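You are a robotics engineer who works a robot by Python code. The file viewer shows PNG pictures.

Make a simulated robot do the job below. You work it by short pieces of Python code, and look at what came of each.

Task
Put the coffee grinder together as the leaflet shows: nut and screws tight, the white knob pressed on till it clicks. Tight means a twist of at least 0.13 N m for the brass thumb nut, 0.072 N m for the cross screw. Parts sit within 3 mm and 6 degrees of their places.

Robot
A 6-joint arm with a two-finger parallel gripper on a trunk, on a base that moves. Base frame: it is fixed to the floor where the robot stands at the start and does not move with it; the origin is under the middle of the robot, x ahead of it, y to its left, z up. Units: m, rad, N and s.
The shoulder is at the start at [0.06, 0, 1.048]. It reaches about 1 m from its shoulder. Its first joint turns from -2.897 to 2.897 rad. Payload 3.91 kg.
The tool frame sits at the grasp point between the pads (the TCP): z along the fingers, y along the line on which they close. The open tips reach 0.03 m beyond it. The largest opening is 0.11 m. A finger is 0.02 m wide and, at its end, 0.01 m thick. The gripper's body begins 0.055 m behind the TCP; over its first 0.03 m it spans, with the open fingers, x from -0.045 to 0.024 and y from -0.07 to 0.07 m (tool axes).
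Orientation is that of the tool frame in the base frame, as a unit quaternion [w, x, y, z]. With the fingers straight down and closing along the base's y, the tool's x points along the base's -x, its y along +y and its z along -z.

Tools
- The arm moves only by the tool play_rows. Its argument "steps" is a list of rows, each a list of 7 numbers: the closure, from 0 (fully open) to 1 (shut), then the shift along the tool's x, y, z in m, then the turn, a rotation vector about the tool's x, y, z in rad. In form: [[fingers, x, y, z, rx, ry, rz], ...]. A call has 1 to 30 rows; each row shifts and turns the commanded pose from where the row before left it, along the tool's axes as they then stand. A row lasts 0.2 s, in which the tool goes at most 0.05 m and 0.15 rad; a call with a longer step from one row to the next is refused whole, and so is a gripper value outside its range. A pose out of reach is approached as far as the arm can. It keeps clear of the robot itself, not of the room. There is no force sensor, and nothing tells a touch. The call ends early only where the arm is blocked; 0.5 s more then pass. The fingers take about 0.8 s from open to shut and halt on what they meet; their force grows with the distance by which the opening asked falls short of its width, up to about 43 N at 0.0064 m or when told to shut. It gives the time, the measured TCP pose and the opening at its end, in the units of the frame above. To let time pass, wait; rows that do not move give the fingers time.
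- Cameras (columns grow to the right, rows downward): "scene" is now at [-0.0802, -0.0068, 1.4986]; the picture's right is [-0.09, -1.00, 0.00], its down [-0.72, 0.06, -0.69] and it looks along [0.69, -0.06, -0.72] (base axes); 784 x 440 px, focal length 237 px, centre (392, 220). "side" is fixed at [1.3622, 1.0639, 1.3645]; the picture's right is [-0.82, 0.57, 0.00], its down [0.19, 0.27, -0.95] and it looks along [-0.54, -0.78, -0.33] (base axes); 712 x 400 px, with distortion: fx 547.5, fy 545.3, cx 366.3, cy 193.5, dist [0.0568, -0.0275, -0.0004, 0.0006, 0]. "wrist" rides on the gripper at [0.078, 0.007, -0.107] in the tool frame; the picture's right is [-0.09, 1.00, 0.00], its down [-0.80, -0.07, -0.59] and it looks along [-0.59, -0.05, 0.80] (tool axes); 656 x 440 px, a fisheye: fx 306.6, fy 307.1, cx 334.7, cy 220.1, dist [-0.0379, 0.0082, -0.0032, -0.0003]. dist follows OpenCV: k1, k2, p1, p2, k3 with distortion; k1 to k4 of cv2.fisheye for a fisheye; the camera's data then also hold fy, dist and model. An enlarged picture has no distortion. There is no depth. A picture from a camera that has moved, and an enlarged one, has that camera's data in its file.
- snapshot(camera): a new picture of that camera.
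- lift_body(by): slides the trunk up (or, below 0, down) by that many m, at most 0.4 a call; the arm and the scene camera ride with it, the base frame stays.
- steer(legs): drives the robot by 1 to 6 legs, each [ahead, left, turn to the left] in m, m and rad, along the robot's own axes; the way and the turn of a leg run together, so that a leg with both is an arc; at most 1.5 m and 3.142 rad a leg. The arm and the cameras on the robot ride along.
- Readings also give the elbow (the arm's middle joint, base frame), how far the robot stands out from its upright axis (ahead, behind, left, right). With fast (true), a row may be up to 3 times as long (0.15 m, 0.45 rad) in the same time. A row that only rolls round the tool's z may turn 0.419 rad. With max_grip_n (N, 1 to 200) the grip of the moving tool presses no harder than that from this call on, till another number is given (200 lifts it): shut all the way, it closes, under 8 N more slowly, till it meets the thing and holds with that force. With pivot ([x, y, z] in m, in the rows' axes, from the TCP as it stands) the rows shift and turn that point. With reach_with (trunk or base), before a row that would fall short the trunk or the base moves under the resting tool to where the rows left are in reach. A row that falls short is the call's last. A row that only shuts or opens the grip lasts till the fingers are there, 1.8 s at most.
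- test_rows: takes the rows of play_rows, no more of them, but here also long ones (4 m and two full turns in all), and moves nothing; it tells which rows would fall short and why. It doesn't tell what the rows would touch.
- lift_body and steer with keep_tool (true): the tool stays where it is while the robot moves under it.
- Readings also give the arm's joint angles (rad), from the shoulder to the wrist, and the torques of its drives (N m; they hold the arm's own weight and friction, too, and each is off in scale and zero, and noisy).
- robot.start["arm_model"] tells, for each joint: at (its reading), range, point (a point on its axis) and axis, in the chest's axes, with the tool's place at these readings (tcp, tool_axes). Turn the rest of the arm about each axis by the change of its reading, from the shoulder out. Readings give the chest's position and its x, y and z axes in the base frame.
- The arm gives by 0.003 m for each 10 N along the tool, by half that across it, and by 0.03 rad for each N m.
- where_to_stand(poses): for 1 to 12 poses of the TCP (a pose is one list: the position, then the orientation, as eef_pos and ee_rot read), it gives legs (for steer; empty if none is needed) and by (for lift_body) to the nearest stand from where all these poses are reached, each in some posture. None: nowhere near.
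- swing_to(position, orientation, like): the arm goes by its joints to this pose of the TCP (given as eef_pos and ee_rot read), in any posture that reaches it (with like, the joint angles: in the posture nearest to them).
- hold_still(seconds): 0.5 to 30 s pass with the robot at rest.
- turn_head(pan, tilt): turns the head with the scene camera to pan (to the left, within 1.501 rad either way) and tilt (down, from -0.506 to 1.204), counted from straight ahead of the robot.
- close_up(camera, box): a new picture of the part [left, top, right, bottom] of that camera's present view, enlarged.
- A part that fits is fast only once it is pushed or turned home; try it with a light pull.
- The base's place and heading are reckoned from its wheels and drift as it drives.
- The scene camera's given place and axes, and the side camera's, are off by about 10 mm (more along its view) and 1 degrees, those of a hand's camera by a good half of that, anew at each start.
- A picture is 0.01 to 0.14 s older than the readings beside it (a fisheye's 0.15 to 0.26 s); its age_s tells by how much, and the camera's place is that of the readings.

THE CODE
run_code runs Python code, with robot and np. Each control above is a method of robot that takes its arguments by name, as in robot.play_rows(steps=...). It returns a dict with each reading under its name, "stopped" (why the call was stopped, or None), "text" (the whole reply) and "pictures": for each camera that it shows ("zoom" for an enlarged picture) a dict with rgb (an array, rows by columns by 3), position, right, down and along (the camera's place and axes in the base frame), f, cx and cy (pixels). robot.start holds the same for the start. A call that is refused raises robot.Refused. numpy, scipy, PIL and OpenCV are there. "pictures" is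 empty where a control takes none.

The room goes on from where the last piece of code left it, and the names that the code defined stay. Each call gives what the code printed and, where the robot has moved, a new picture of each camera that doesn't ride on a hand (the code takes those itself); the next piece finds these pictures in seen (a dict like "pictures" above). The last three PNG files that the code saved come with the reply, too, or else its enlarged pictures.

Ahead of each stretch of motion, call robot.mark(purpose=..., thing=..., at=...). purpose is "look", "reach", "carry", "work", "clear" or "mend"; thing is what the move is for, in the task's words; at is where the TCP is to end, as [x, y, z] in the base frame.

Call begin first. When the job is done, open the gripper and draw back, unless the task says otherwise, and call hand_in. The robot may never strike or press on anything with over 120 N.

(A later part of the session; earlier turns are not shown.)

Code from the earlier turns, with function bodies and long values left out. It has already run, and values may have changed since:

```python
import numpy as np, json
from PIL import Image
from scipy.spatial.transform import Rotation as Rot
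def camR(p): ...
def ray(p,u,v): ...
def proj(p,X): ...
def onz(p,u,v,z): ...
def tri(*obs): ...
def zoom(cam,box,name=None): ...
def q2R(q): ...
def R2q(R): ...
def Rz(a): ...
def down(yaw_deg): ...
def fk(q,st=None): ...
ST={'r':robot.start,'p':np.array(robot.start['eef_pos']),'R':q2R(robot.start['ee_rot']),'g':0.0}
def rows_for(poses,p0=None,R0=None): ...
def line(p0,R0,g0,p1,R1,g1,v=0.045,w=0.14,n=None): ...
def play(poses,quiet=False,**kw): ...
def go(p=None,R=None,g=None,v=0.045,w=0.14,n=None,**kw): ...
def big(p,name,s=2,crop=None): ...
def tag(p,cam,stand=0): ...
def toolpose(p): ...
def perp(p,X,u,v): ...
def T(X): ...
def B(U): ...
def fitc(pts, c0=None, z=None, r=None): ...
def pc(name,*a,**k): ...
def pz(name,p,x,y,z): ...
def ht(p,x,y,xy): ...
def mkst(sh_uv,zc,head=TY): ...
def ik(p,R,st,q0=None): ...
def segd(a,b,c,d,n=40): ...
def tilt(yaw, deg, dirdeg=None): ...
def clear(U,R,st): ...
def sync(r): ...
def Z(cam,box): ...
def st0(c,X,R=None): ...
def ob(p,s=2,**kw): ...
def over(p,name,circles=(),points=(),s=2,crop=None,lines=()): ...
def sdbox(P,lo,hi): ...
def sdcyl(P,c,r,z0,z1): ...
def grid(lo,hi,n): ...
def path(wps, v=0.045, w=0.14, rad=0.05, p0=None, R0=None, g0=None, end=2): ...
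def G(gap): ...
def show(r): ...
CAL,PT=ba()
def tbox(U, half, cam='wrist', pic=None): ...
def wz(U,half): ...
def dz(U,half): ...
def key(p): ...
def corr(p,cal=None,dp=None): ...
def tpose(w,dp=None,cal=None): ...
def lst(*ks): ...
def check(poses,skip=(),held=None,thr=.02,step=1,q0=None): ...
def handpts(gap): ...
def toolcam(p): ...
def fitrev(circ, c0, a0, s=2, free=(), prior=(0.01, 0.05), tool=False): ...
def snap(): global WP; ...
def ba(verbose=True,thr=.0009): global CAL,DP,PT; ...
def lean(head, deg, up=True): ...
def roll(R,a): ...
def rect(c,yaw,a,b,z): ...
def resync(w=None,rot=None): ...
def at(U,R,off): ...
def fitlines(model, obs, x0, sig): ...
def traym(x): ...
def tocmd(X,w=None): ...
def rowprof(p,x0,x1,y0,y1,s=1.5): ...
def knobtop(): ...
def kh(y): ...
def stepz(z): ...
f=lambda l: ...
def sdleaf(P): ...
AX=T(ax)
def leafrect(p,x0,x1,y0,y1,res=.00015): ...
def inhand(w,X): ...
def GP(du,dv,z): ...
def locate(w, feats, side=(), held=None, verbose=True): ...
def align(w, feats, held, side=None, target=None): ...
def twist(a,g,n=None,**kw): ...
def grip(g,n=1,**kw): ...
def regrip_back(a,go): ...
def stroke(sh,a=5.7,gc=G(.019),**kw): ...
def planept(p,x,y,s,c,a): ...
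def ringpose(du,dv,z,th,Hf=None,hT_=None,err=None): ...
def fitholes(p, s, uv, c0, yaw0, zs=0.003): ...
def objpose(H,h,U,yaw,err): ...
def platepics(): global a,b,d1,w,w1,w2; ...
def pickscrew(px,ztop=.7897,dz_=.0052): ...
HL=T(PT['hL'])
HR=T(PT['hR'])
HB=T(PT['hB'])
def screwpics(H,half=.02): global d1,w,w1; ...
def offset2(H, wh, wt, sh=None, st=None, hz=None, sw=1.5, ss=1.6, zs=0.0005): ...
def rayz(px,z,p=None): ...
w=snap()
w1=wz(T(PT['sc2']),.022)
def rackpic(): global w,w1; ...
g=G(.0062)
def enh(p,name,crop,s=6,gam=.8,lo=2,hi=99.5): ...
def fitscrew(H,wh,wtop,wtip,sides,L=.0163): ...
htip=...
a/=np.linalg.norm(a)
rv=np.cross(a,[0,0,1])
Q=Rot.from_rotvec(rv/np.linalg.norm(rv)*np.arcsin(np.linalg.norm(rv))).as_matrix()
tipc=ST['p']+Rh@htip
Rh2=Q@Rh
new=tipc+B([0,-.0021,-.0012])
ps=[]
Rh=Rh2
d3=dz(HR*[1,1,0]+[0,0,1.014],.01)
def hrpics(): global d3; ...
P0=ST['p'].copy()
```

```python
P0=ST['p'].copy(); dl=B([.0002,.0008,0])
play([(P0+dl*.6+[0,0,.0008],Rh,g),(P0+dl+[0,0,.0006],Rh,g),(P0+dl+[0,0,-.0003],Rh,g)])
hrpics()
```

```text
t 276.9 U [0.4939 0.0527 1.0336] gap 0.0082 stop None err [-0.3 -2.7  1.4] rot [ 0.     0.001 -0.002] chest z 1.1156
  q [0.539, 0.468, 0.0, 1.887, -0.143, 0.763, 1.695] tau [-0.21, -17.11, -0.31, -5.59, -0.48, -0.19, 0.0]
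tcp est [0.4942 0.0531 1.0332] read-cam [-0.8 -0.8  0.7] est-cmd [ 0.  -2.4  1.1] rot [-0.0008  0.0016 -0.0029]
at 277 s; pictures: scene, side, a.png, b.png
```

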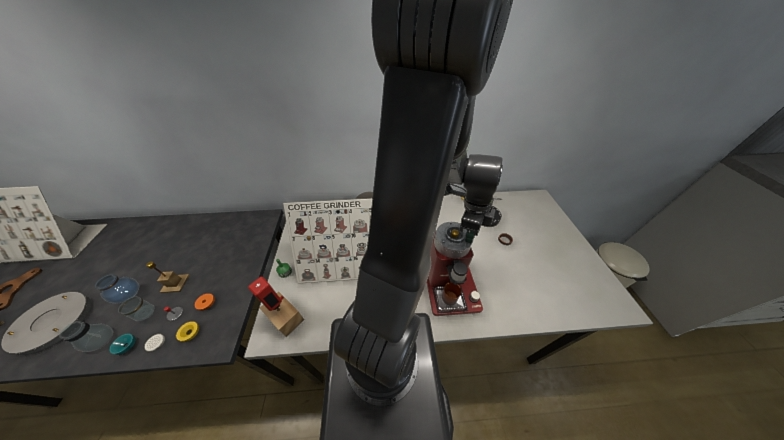

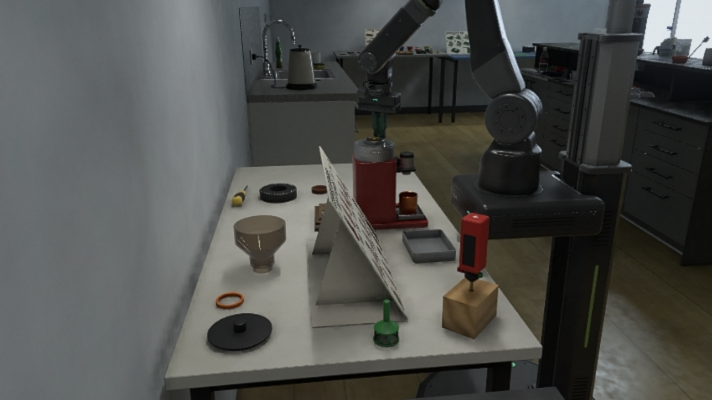

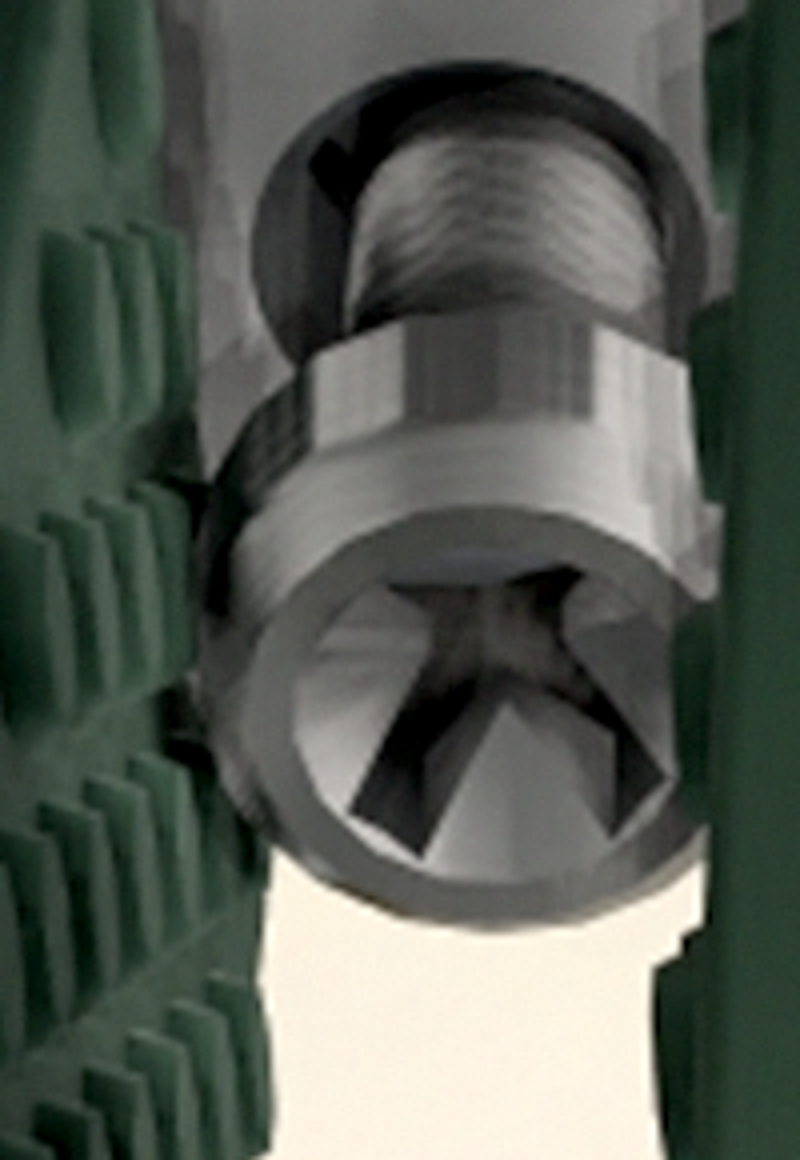

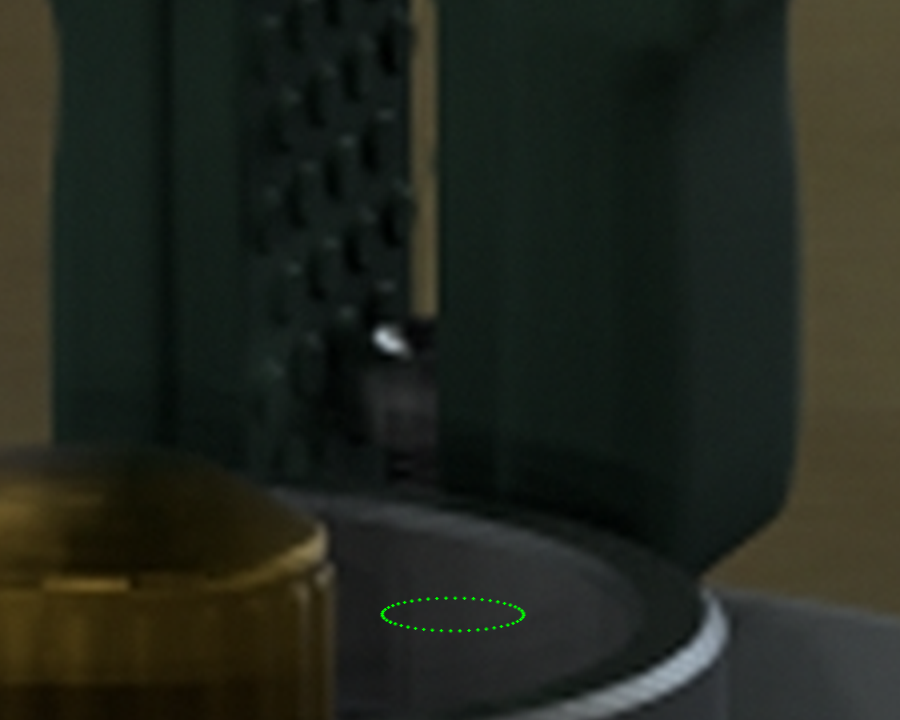

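```python
P0=ST['p'].copy(); dl=Rh@np.array([.0002,-.0007,0]); dl[2]=0
play([(P0+[0,0,.0018],Rh,g),(P0+dl+[0,0,.0024],Rh,g),(P0+dl+[0,0,.0024],Rh,g),(P0+dl+[0,0,.0012],Rh,g),(P0+dl+[0,0,0],Rh,g)])
hrpics()
```

```text
t 278.0 U [0.4935 0.0531 1.0335] gap 0.0082 stop None err [-0.2 -2.9  1.3] rot [-0.001  0.    -0.002] chest z 1.1156
  q [0.541, 0.466, 0.0, 1.888, -0.143, 0.761, 1.693] tau [-0.44, -16.89, -0.18, -4.24, -0.52, 0.04, 0.09]
tcp est [0.4939 0.0534 1.0331] read-cam [-0.7 -0.6  0.7] est-cmd [ 0.2 -2.6  1. ] rot [-0.0009 -0.0002 -0.0025]
at 278 s; pictures: scene, side, a.png, b.png
```

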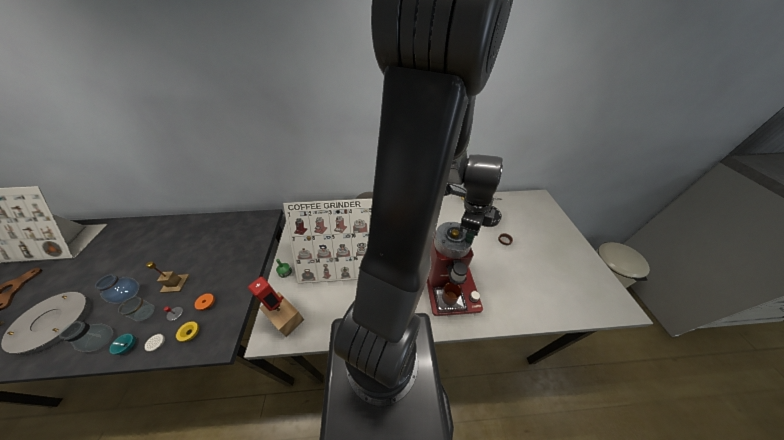

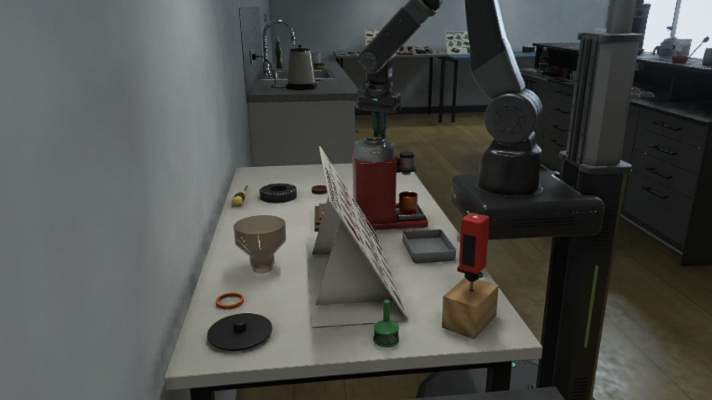

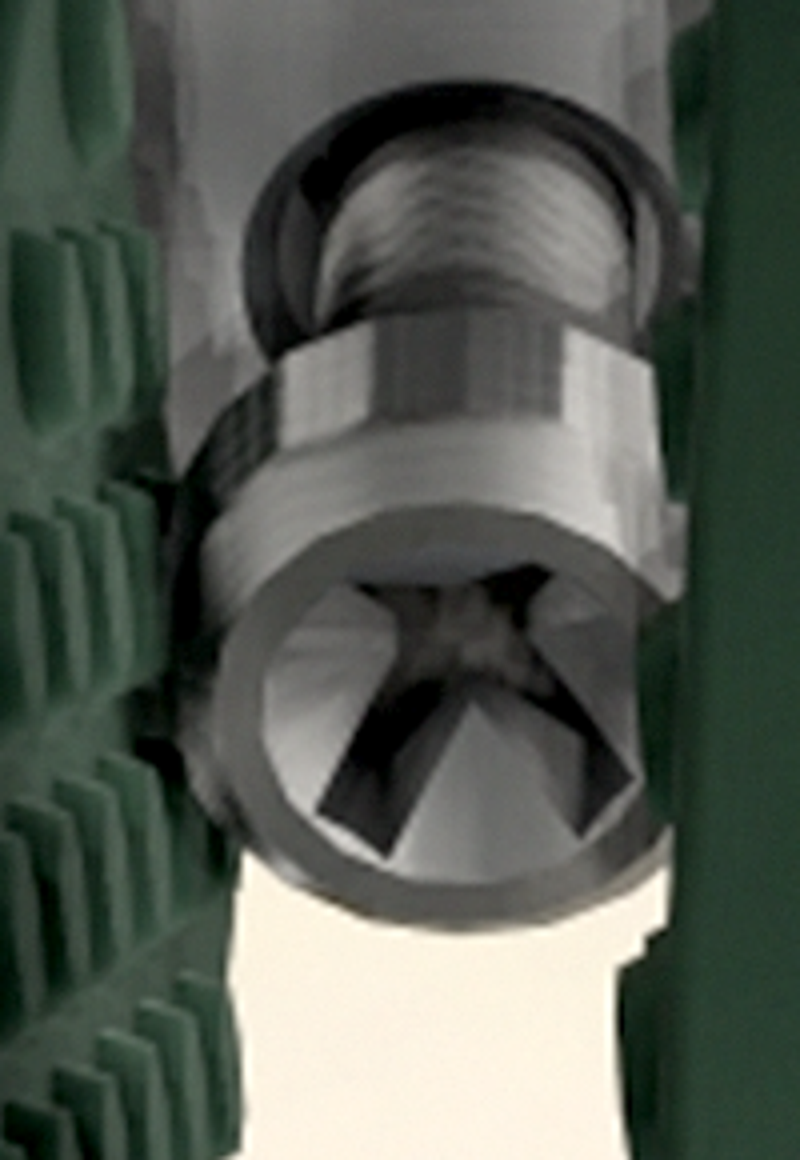

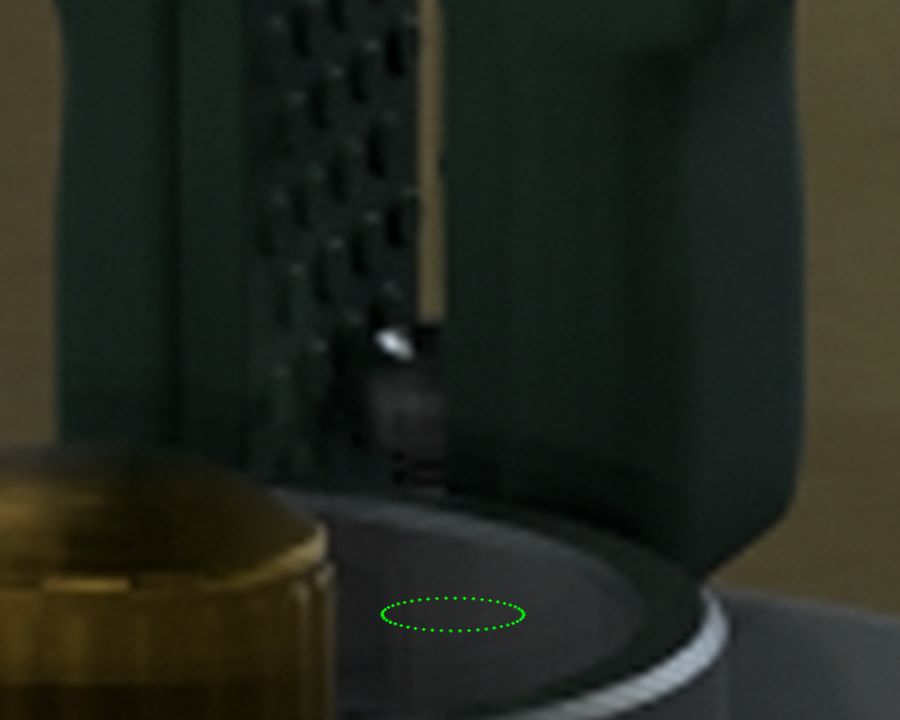

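```python
P0=ST['p']+[0,0,.001]
play([(P0,Rh,G(.014))]*3)
hrpics()
```

```text
t 278.8 U [0.4924 0.0525 1.0326] gap 0.0143 stop None err [-1.3 -3.5 -0.6] rot [-0.001  0.    -0.002] chest z 1.1155
  q [0.541, 0.469, 0.0, 1.89, -0.143, 0.757, 1.695] tau [-0.32, -19.4, -0.16, -6.51, -0.94, -0.06, 0.06]
tcp est [0.4933 0.0532 1.0327] read-cam [-1.7 -1.4 -0.2] est-cmd [-0.5 -2.8 -0.4] rot [-0.0007 -0.0009 -0.0052]
at 279 s; pictures: scene, side, a.png, b.png
```

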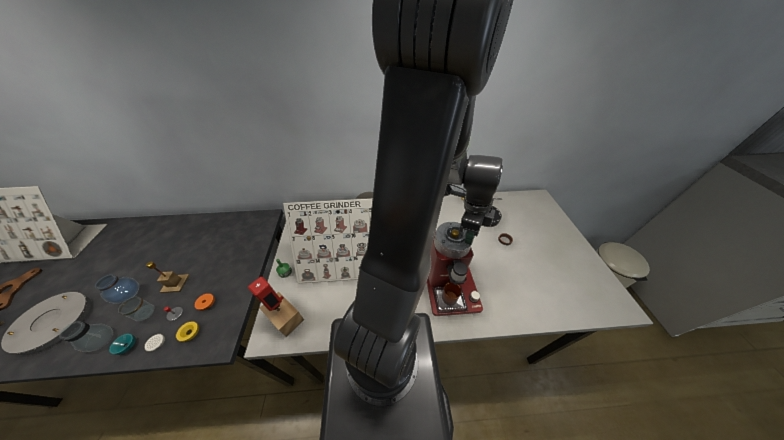

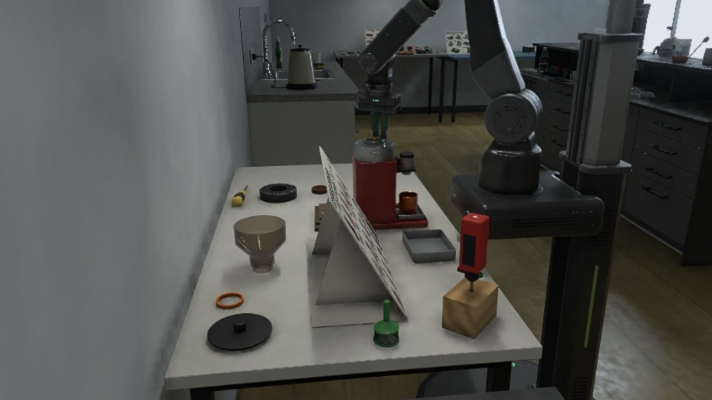

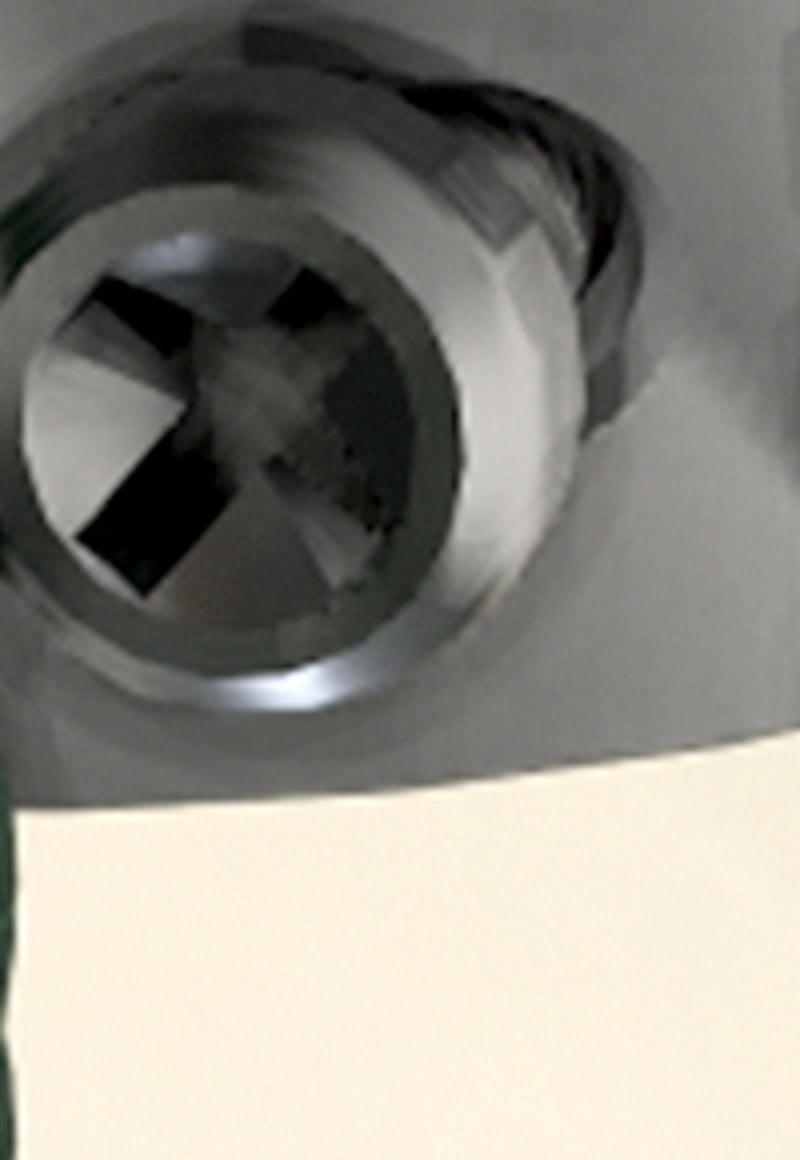

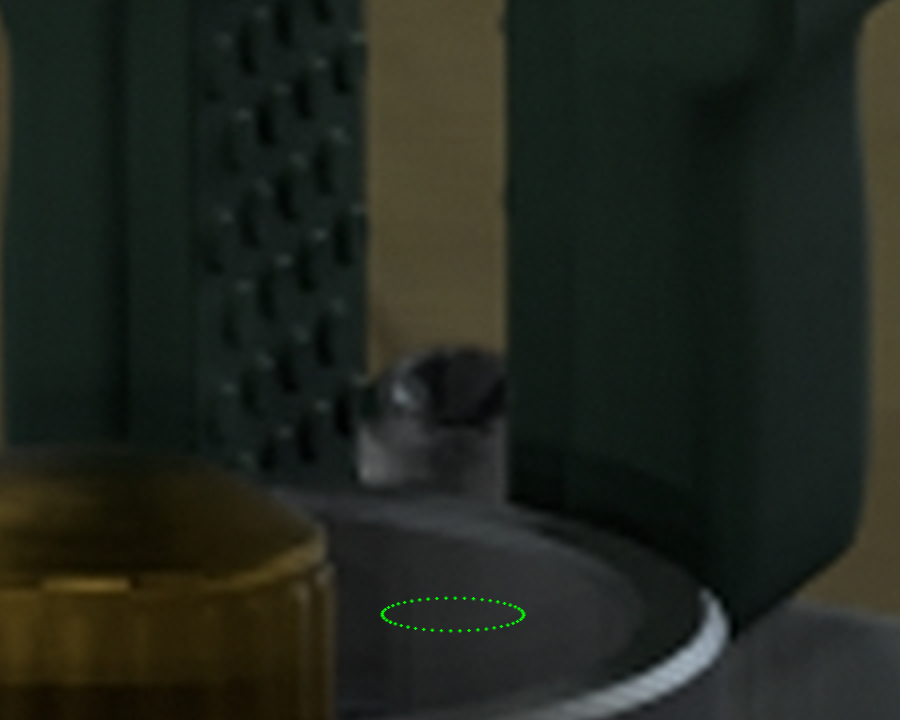

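```python
wb=dict(w1); wb['rgb']=(255*(w1['rgb']/255)**.7).astype(np.uint8); over(wb,'a.png',circles=[(B(HR*[1,1,0]+[0,0,1.0]),.0033)],s=2,crop=(250,250,1150,1050))
w2=wz(AX+[0,0,.005],.06); over(w2,'b.png',circles=[(GP(0,0,1.0),.056),(GP(0,0,1.0095),.029),(GP(0,0,1.0118),.0109)],points=[PT[k]+[0,0,.0046] for k in('hB','hL','hR')],s=1.5)
d1=dz(AX+[0,0,.006],.042); big(d1,'c.png',1.6)
```

```text
at 279 s; pictures: a.png, b.png, c.png
```

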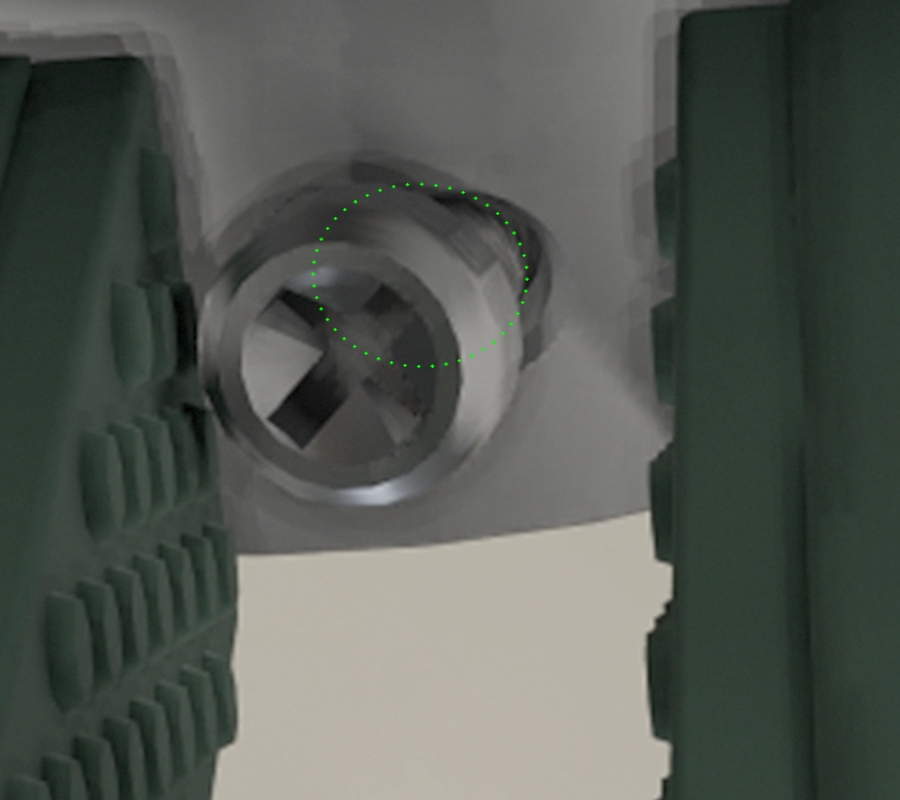

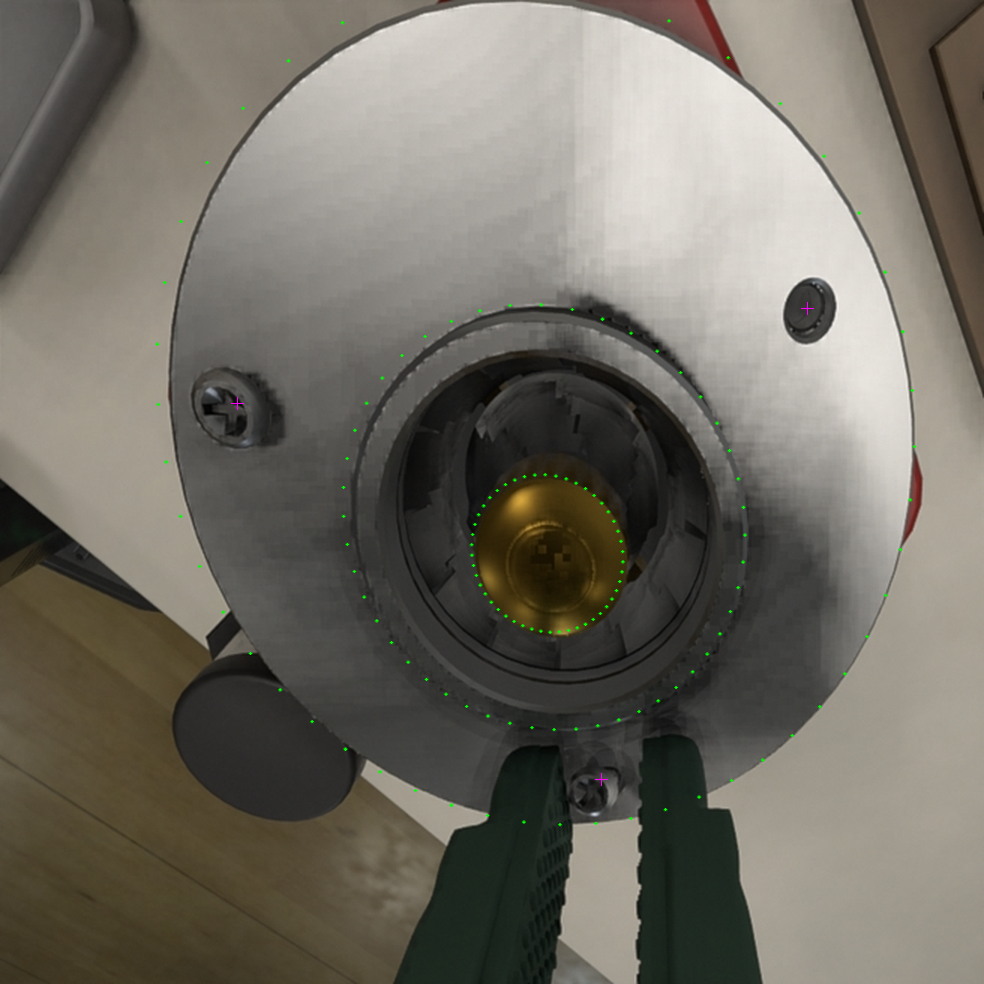

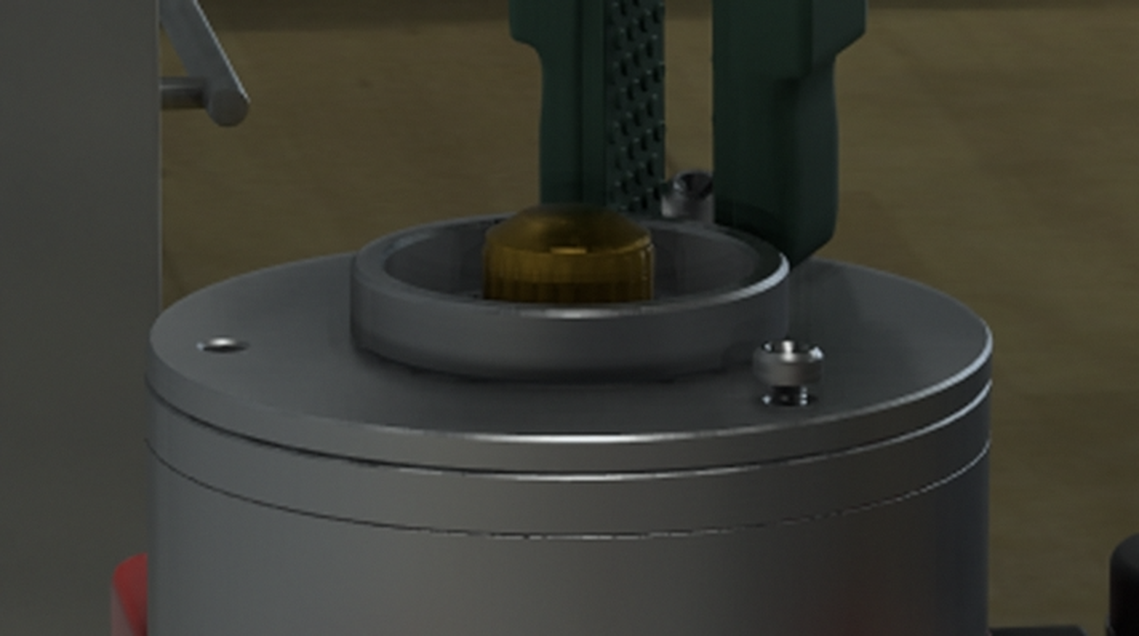

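```python
Hp_=B(HR*[1,1,0]+[0,0,1.0]+[0.0001,-.0005,0])
locate(w,[(w1,1,Hp_,(351,269)),(w2,1.5,GP(0,0,1.0118),(551,555))])
X,e=tri((corr(w1),294,306),(corr(d3),358.75,216.25)); print((T(X-Hp_)*1000).round(1),e,inhand(w,X)[0]*1000, inhand(w,Hp_)[0]*1000)
t,R=tpose(w); print(T(t),T(R[:,0]),T(R[:,1]),T(R[:,2]))
print(proj(corr(d1),[t+R@[sx*.01,sy*.007,.03] for sx in (1,-1) for sy in(1,-1)])*1.6)
```

```text
res(sig) [-0.1 -0.4  0.1  0.4] est-cmd [-1.4 -3.1 -1.7]
[ 1.3  6.3 12.4] [0.0003, 0.0003] [ 5.5168 -1.6044 18.5863] [ 0.7614  0.2286 31.5827]
[0.4923 0.0529 1.0315] [ 0.5332  0.8406 -0.0963] [ 0.8456 -0.5328  0.0319] [-0.0246 -0.0984 -0.9949]
[[620.3548 264.5948]
 [715.0789 277.9179]
 [681.2053 220.0274]
 [775.1608 233.0551]]
at 279 s; pictures: none, as the robot has not moved
```

```python
robot.mark(purpose='mend',thing='cross screw',at=(ST['p']+[0,0,.01]).tolist())
P1=ST['p']+Rh@np.array([0.001,0,-.0048]); g=G(.006)
play([(P1,Rh,G(.014)),(P1,Rh,G(.014)),(P1,Rh,G(.011)),(P1,Rh,G(.011)),(P1,Rh,g),(P1,Rh,g)])
screwpics(HR,.014); wb=dict(w1); wb['rgb']=(255*(w1['rgb']/255)**.7).astype(np.uint8); over(wb,'a.png',circles=[(B(HR*[1,1,0]+[0,0,1.0]),.0033)],s=2,crop=(250,250,1150,1050))
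d3=dz(HR*[1,1,0]+[0,0,1.014],.01); over(d3,'b.png',circles=[(B(HR*[1,1,0]+[0,0,1.0]),.0033)],s=4,crop=(1000,480,1900,1200))
```

```text
t 280.6 U [0.4939 0.0546 1.0378] gap 0.008 stop None err [-0.5 -2.7 -0. ] rot [ 0.002  0.003 -0.004] chest z 1.1155
  q [0.538, 0.457, 0.0, 1.885, -0.14, 0.775, 1.693] tau [-0.21, -19.12, -0.35, -5.76, -0.82, -0.02, 0.04]
tcp est [0.4939 0.0549 1.0373] read-cam [-0.  -0.6  1. ] est-cmd [-0.5 -2.4 -0.5] rot [-0.0018 -0.0004 -0.0046]
at 281 s; pictures: scene, side, a.png, b.png
```

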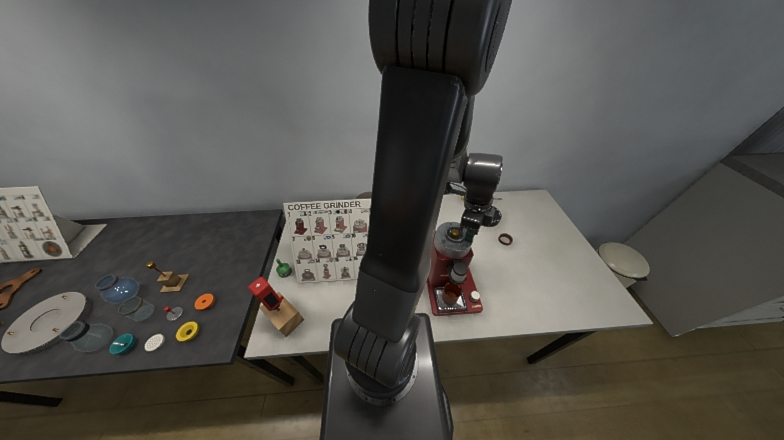

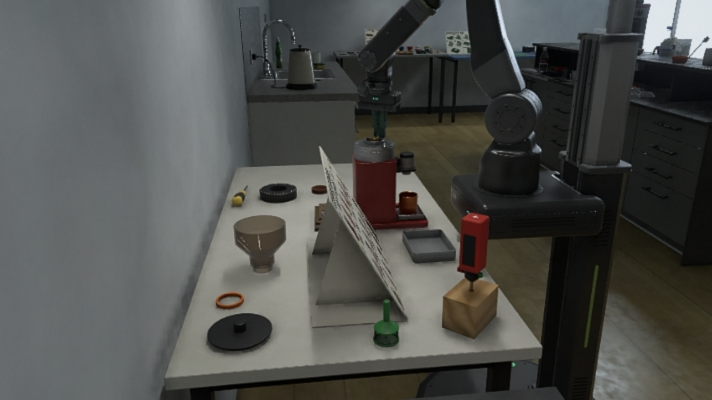

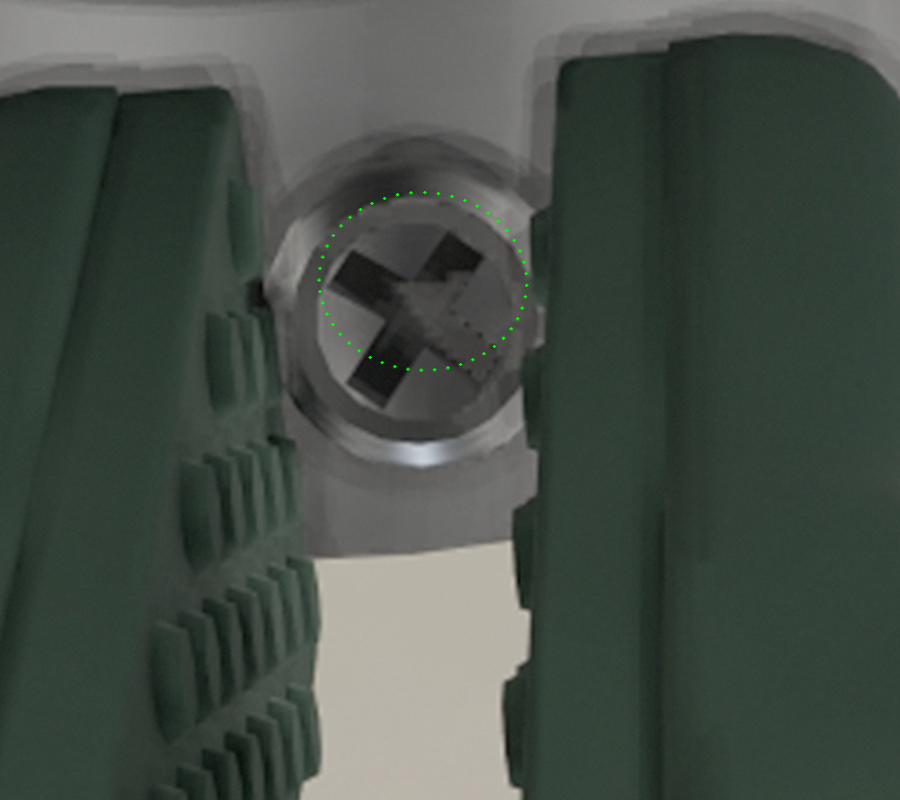

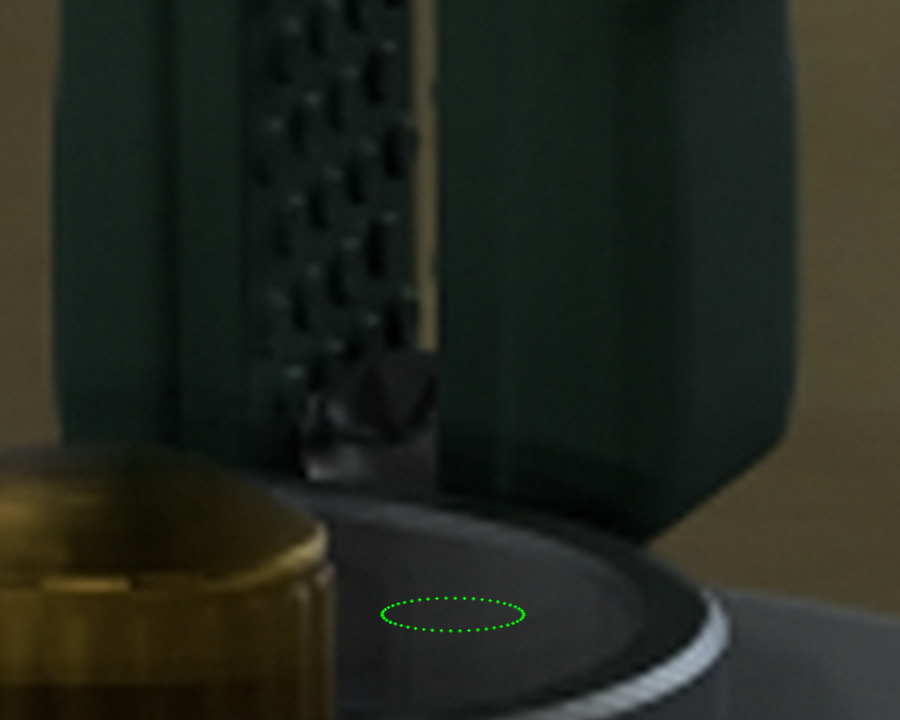

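```python
w2=wz(AX+[0,0,.005],.06); over(w2,'b.png',circles=[(GP(0,0,1.0),.056),(GP(0,0,1.0095),.029),(GP(0,0,1.0118),.0109)],points=[PT[k]+[0,0,.0046] for k in('hB','hL','hR')],s=1.5)
X,e=tri((corr(w1),332.5,286),(corr(d3),346,220)); print((T(X-Hp_)*1000).round(1),e,inhand(w,X)[0]*1000, inhand(w,Hp_)[0]*1000)
print(rayz((332.5*1.5,286*1.5),.0245)*1000)
```

```text
[ 3.7  5.3 11.5] [0.0002, 0.0002] [ 4.0905  0.4417 25.5766] [-1.1671 -0.2294 37.6222]
[ 4.5013  0.3795 24.5   ]
at 281 s; pictures: b.png
```

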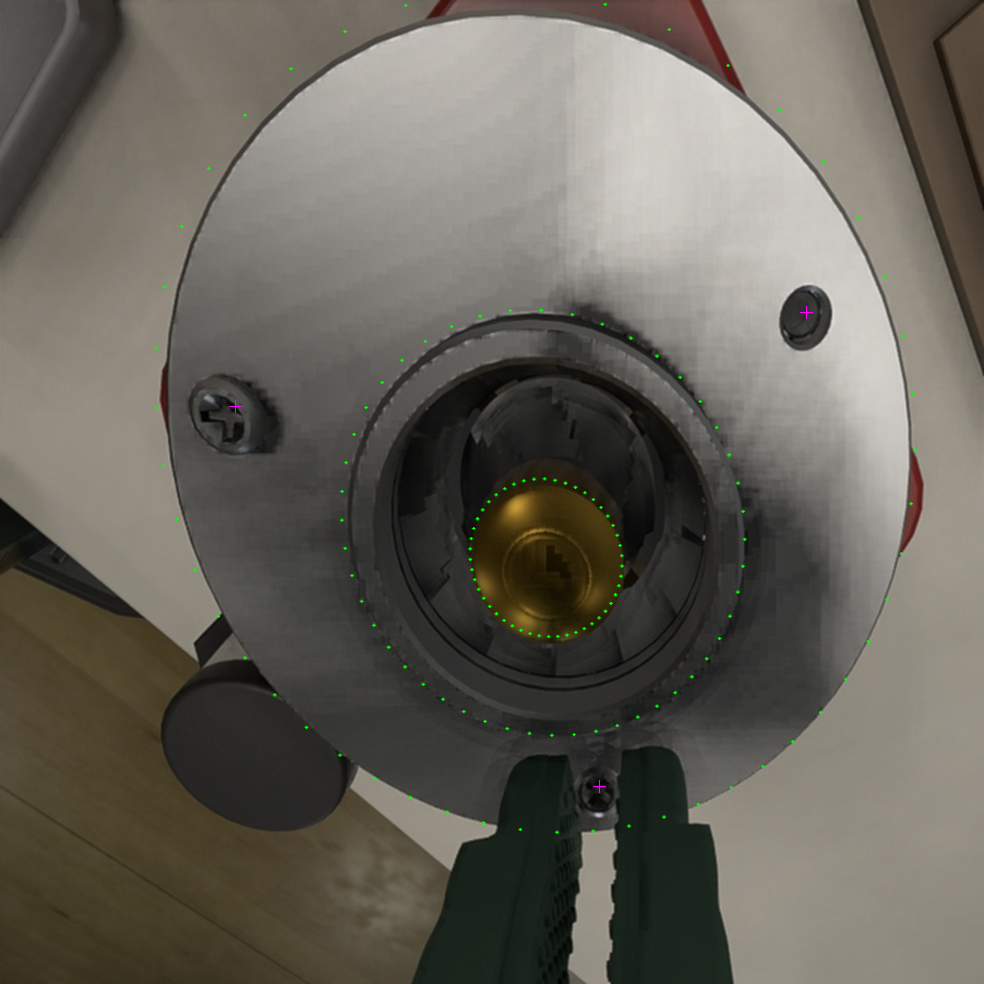

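```python
hp=np.array([.0035,0,.0272]); pv=ST['p']+Rh@hp; Rv=tilt(-122,0); rv=Rot.from_matrix(Rv@Rh.T).as_rotvec()
mv=B([-.0035,-.0050,.0008]); ps=[(ST['p'],Rh,g)]
for f_ in (.2,.45,.7,.9,1):
    Rr=Rot.from_rotvec(rv*f_).as_matrix()@Rh; ps.append((pv+mv*f_-Rr@hp,Rr,g))
play(ps,max_grip_n=3); Rh=Rv
def hrpics():
    global d3
    screwpics(HR,.014); wb=dict(w1); wb['rgb']=(255*(w1['rgb']/255)**.7).astype(np.uint8); over(wb,'a.png',circles=[(B(HR*[1,1,0]+[0,0,1.0]),.0033)],s=3,crop=(550,600,1550,1600))
    d3=dz(HR*[1,1,0]+[0,0,1.014],.01); db=dict(d3); db['rgb']=(255*(d3['rgb']/255)**.6).astype(np.uint8); over(db,'b.png',circles=[(B(HR*[1,1,0]+[0,0,1.0]),.0033)],s=4,crop=(1000,480,1900,1200))
hrpics()
```

```text
t 282.3 U [0.4902 0.0462 1.0397] gap 0.0084 stop None err [-0.  -3.5  1.3] rot [-0.    -0.003 -0.002] chest z 1.1155
  q [0.611, 0.469, 0.0, 1.826, 0.002, 0.845, 1.52] tau [-0.41, -19.38, -0.35, -6.01, -1.02, -0.12, 0.06]
tcp est [0.4901 0.0466 1.039 ] read-cam [ 0.1 -0.8  1.4] est-cmd [-0.1 -3.   0.6] rot [-0.0001 -0.0033 -0.004 ]
at 282 s; pictures: scene, side, a.png, b.png
```

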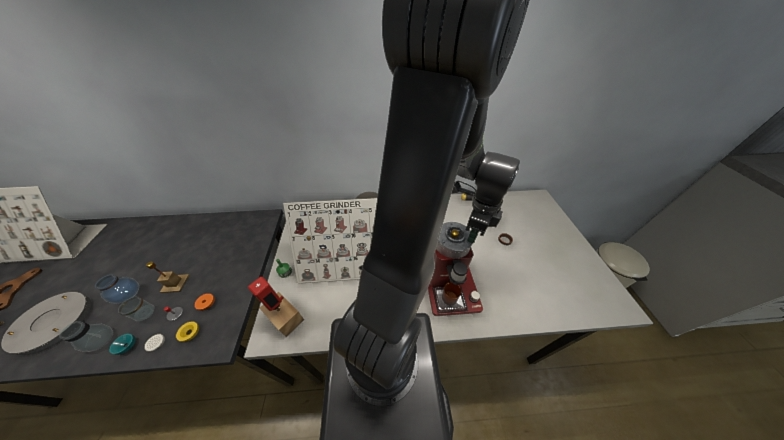

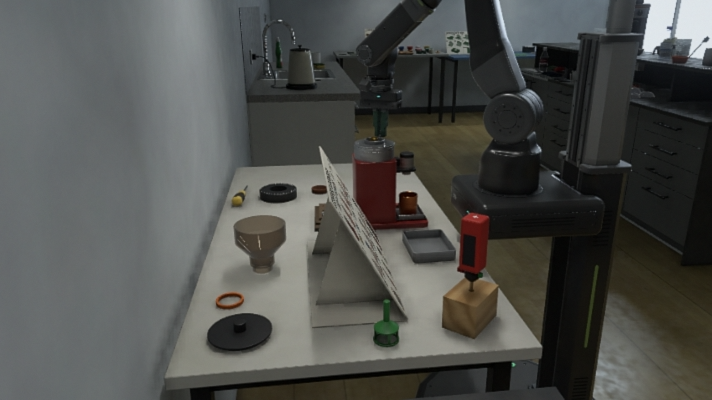

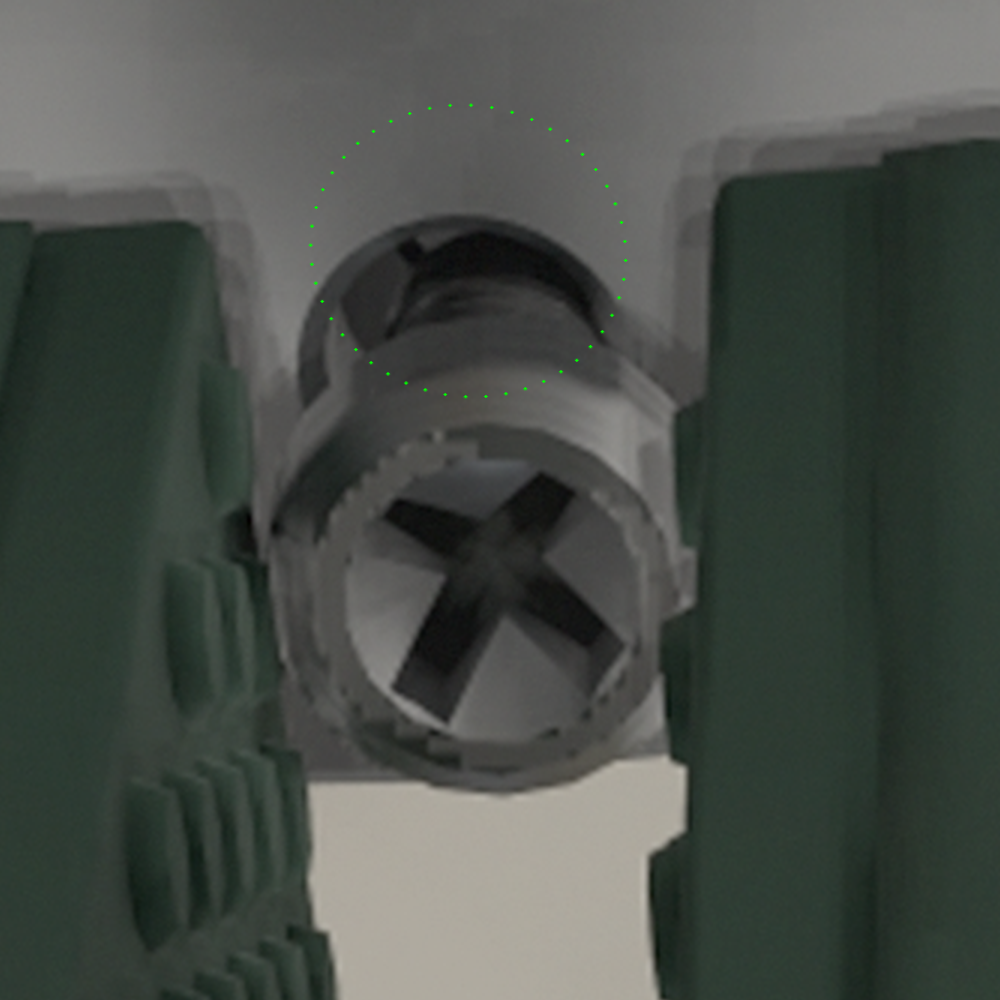

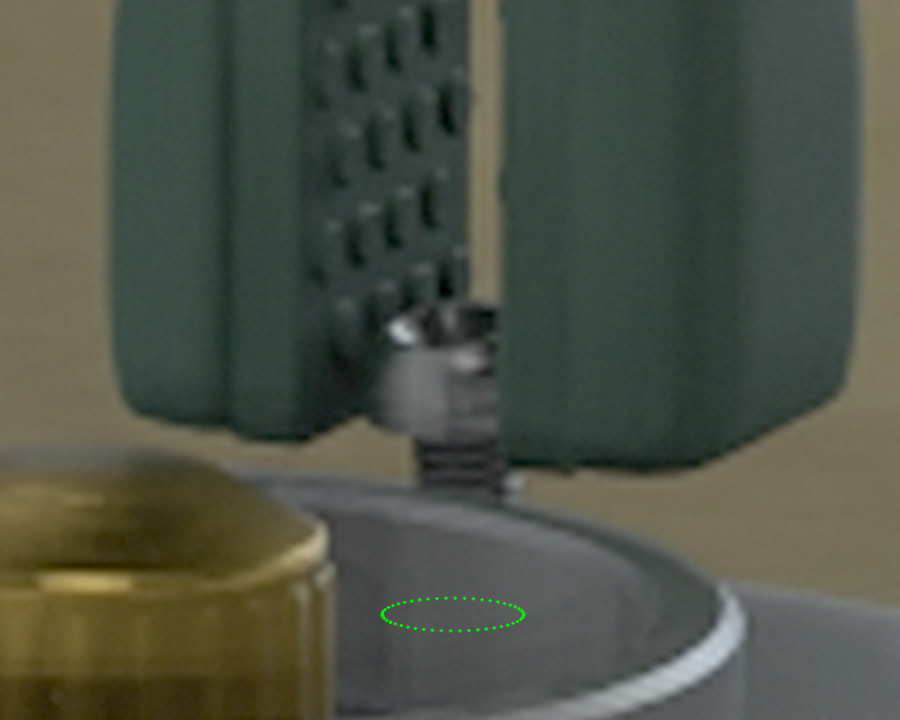

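```python
w2=wz(AX+[0,0,.005],.06); over(w2,'b.png',circles=[(GP(0,0,1.0),.056),(GP(0,0,1.0095),.029),(GP(0,0,1.0118),.0109)],points=[PT[k]+[0,0,.0046] for k in('hB','hL','hR')],s=1.5)
d1=dz(AX+[0,0,.006],.042); big(d1,'c.png',1.6)
w3=wz(HB*[1,1,0]+[0,0,1.0],.01); w4=wz(HL*[1,1,0]+[0,0,1.0],.01)
Image.fromarray((255*(np.hstack([w4['rgb'],w3['rgb']])/255)**.6).astype(np.uint8)).save('a.png')
```

```text
at 282 s; pictures: b.png, c.png, a.png
```

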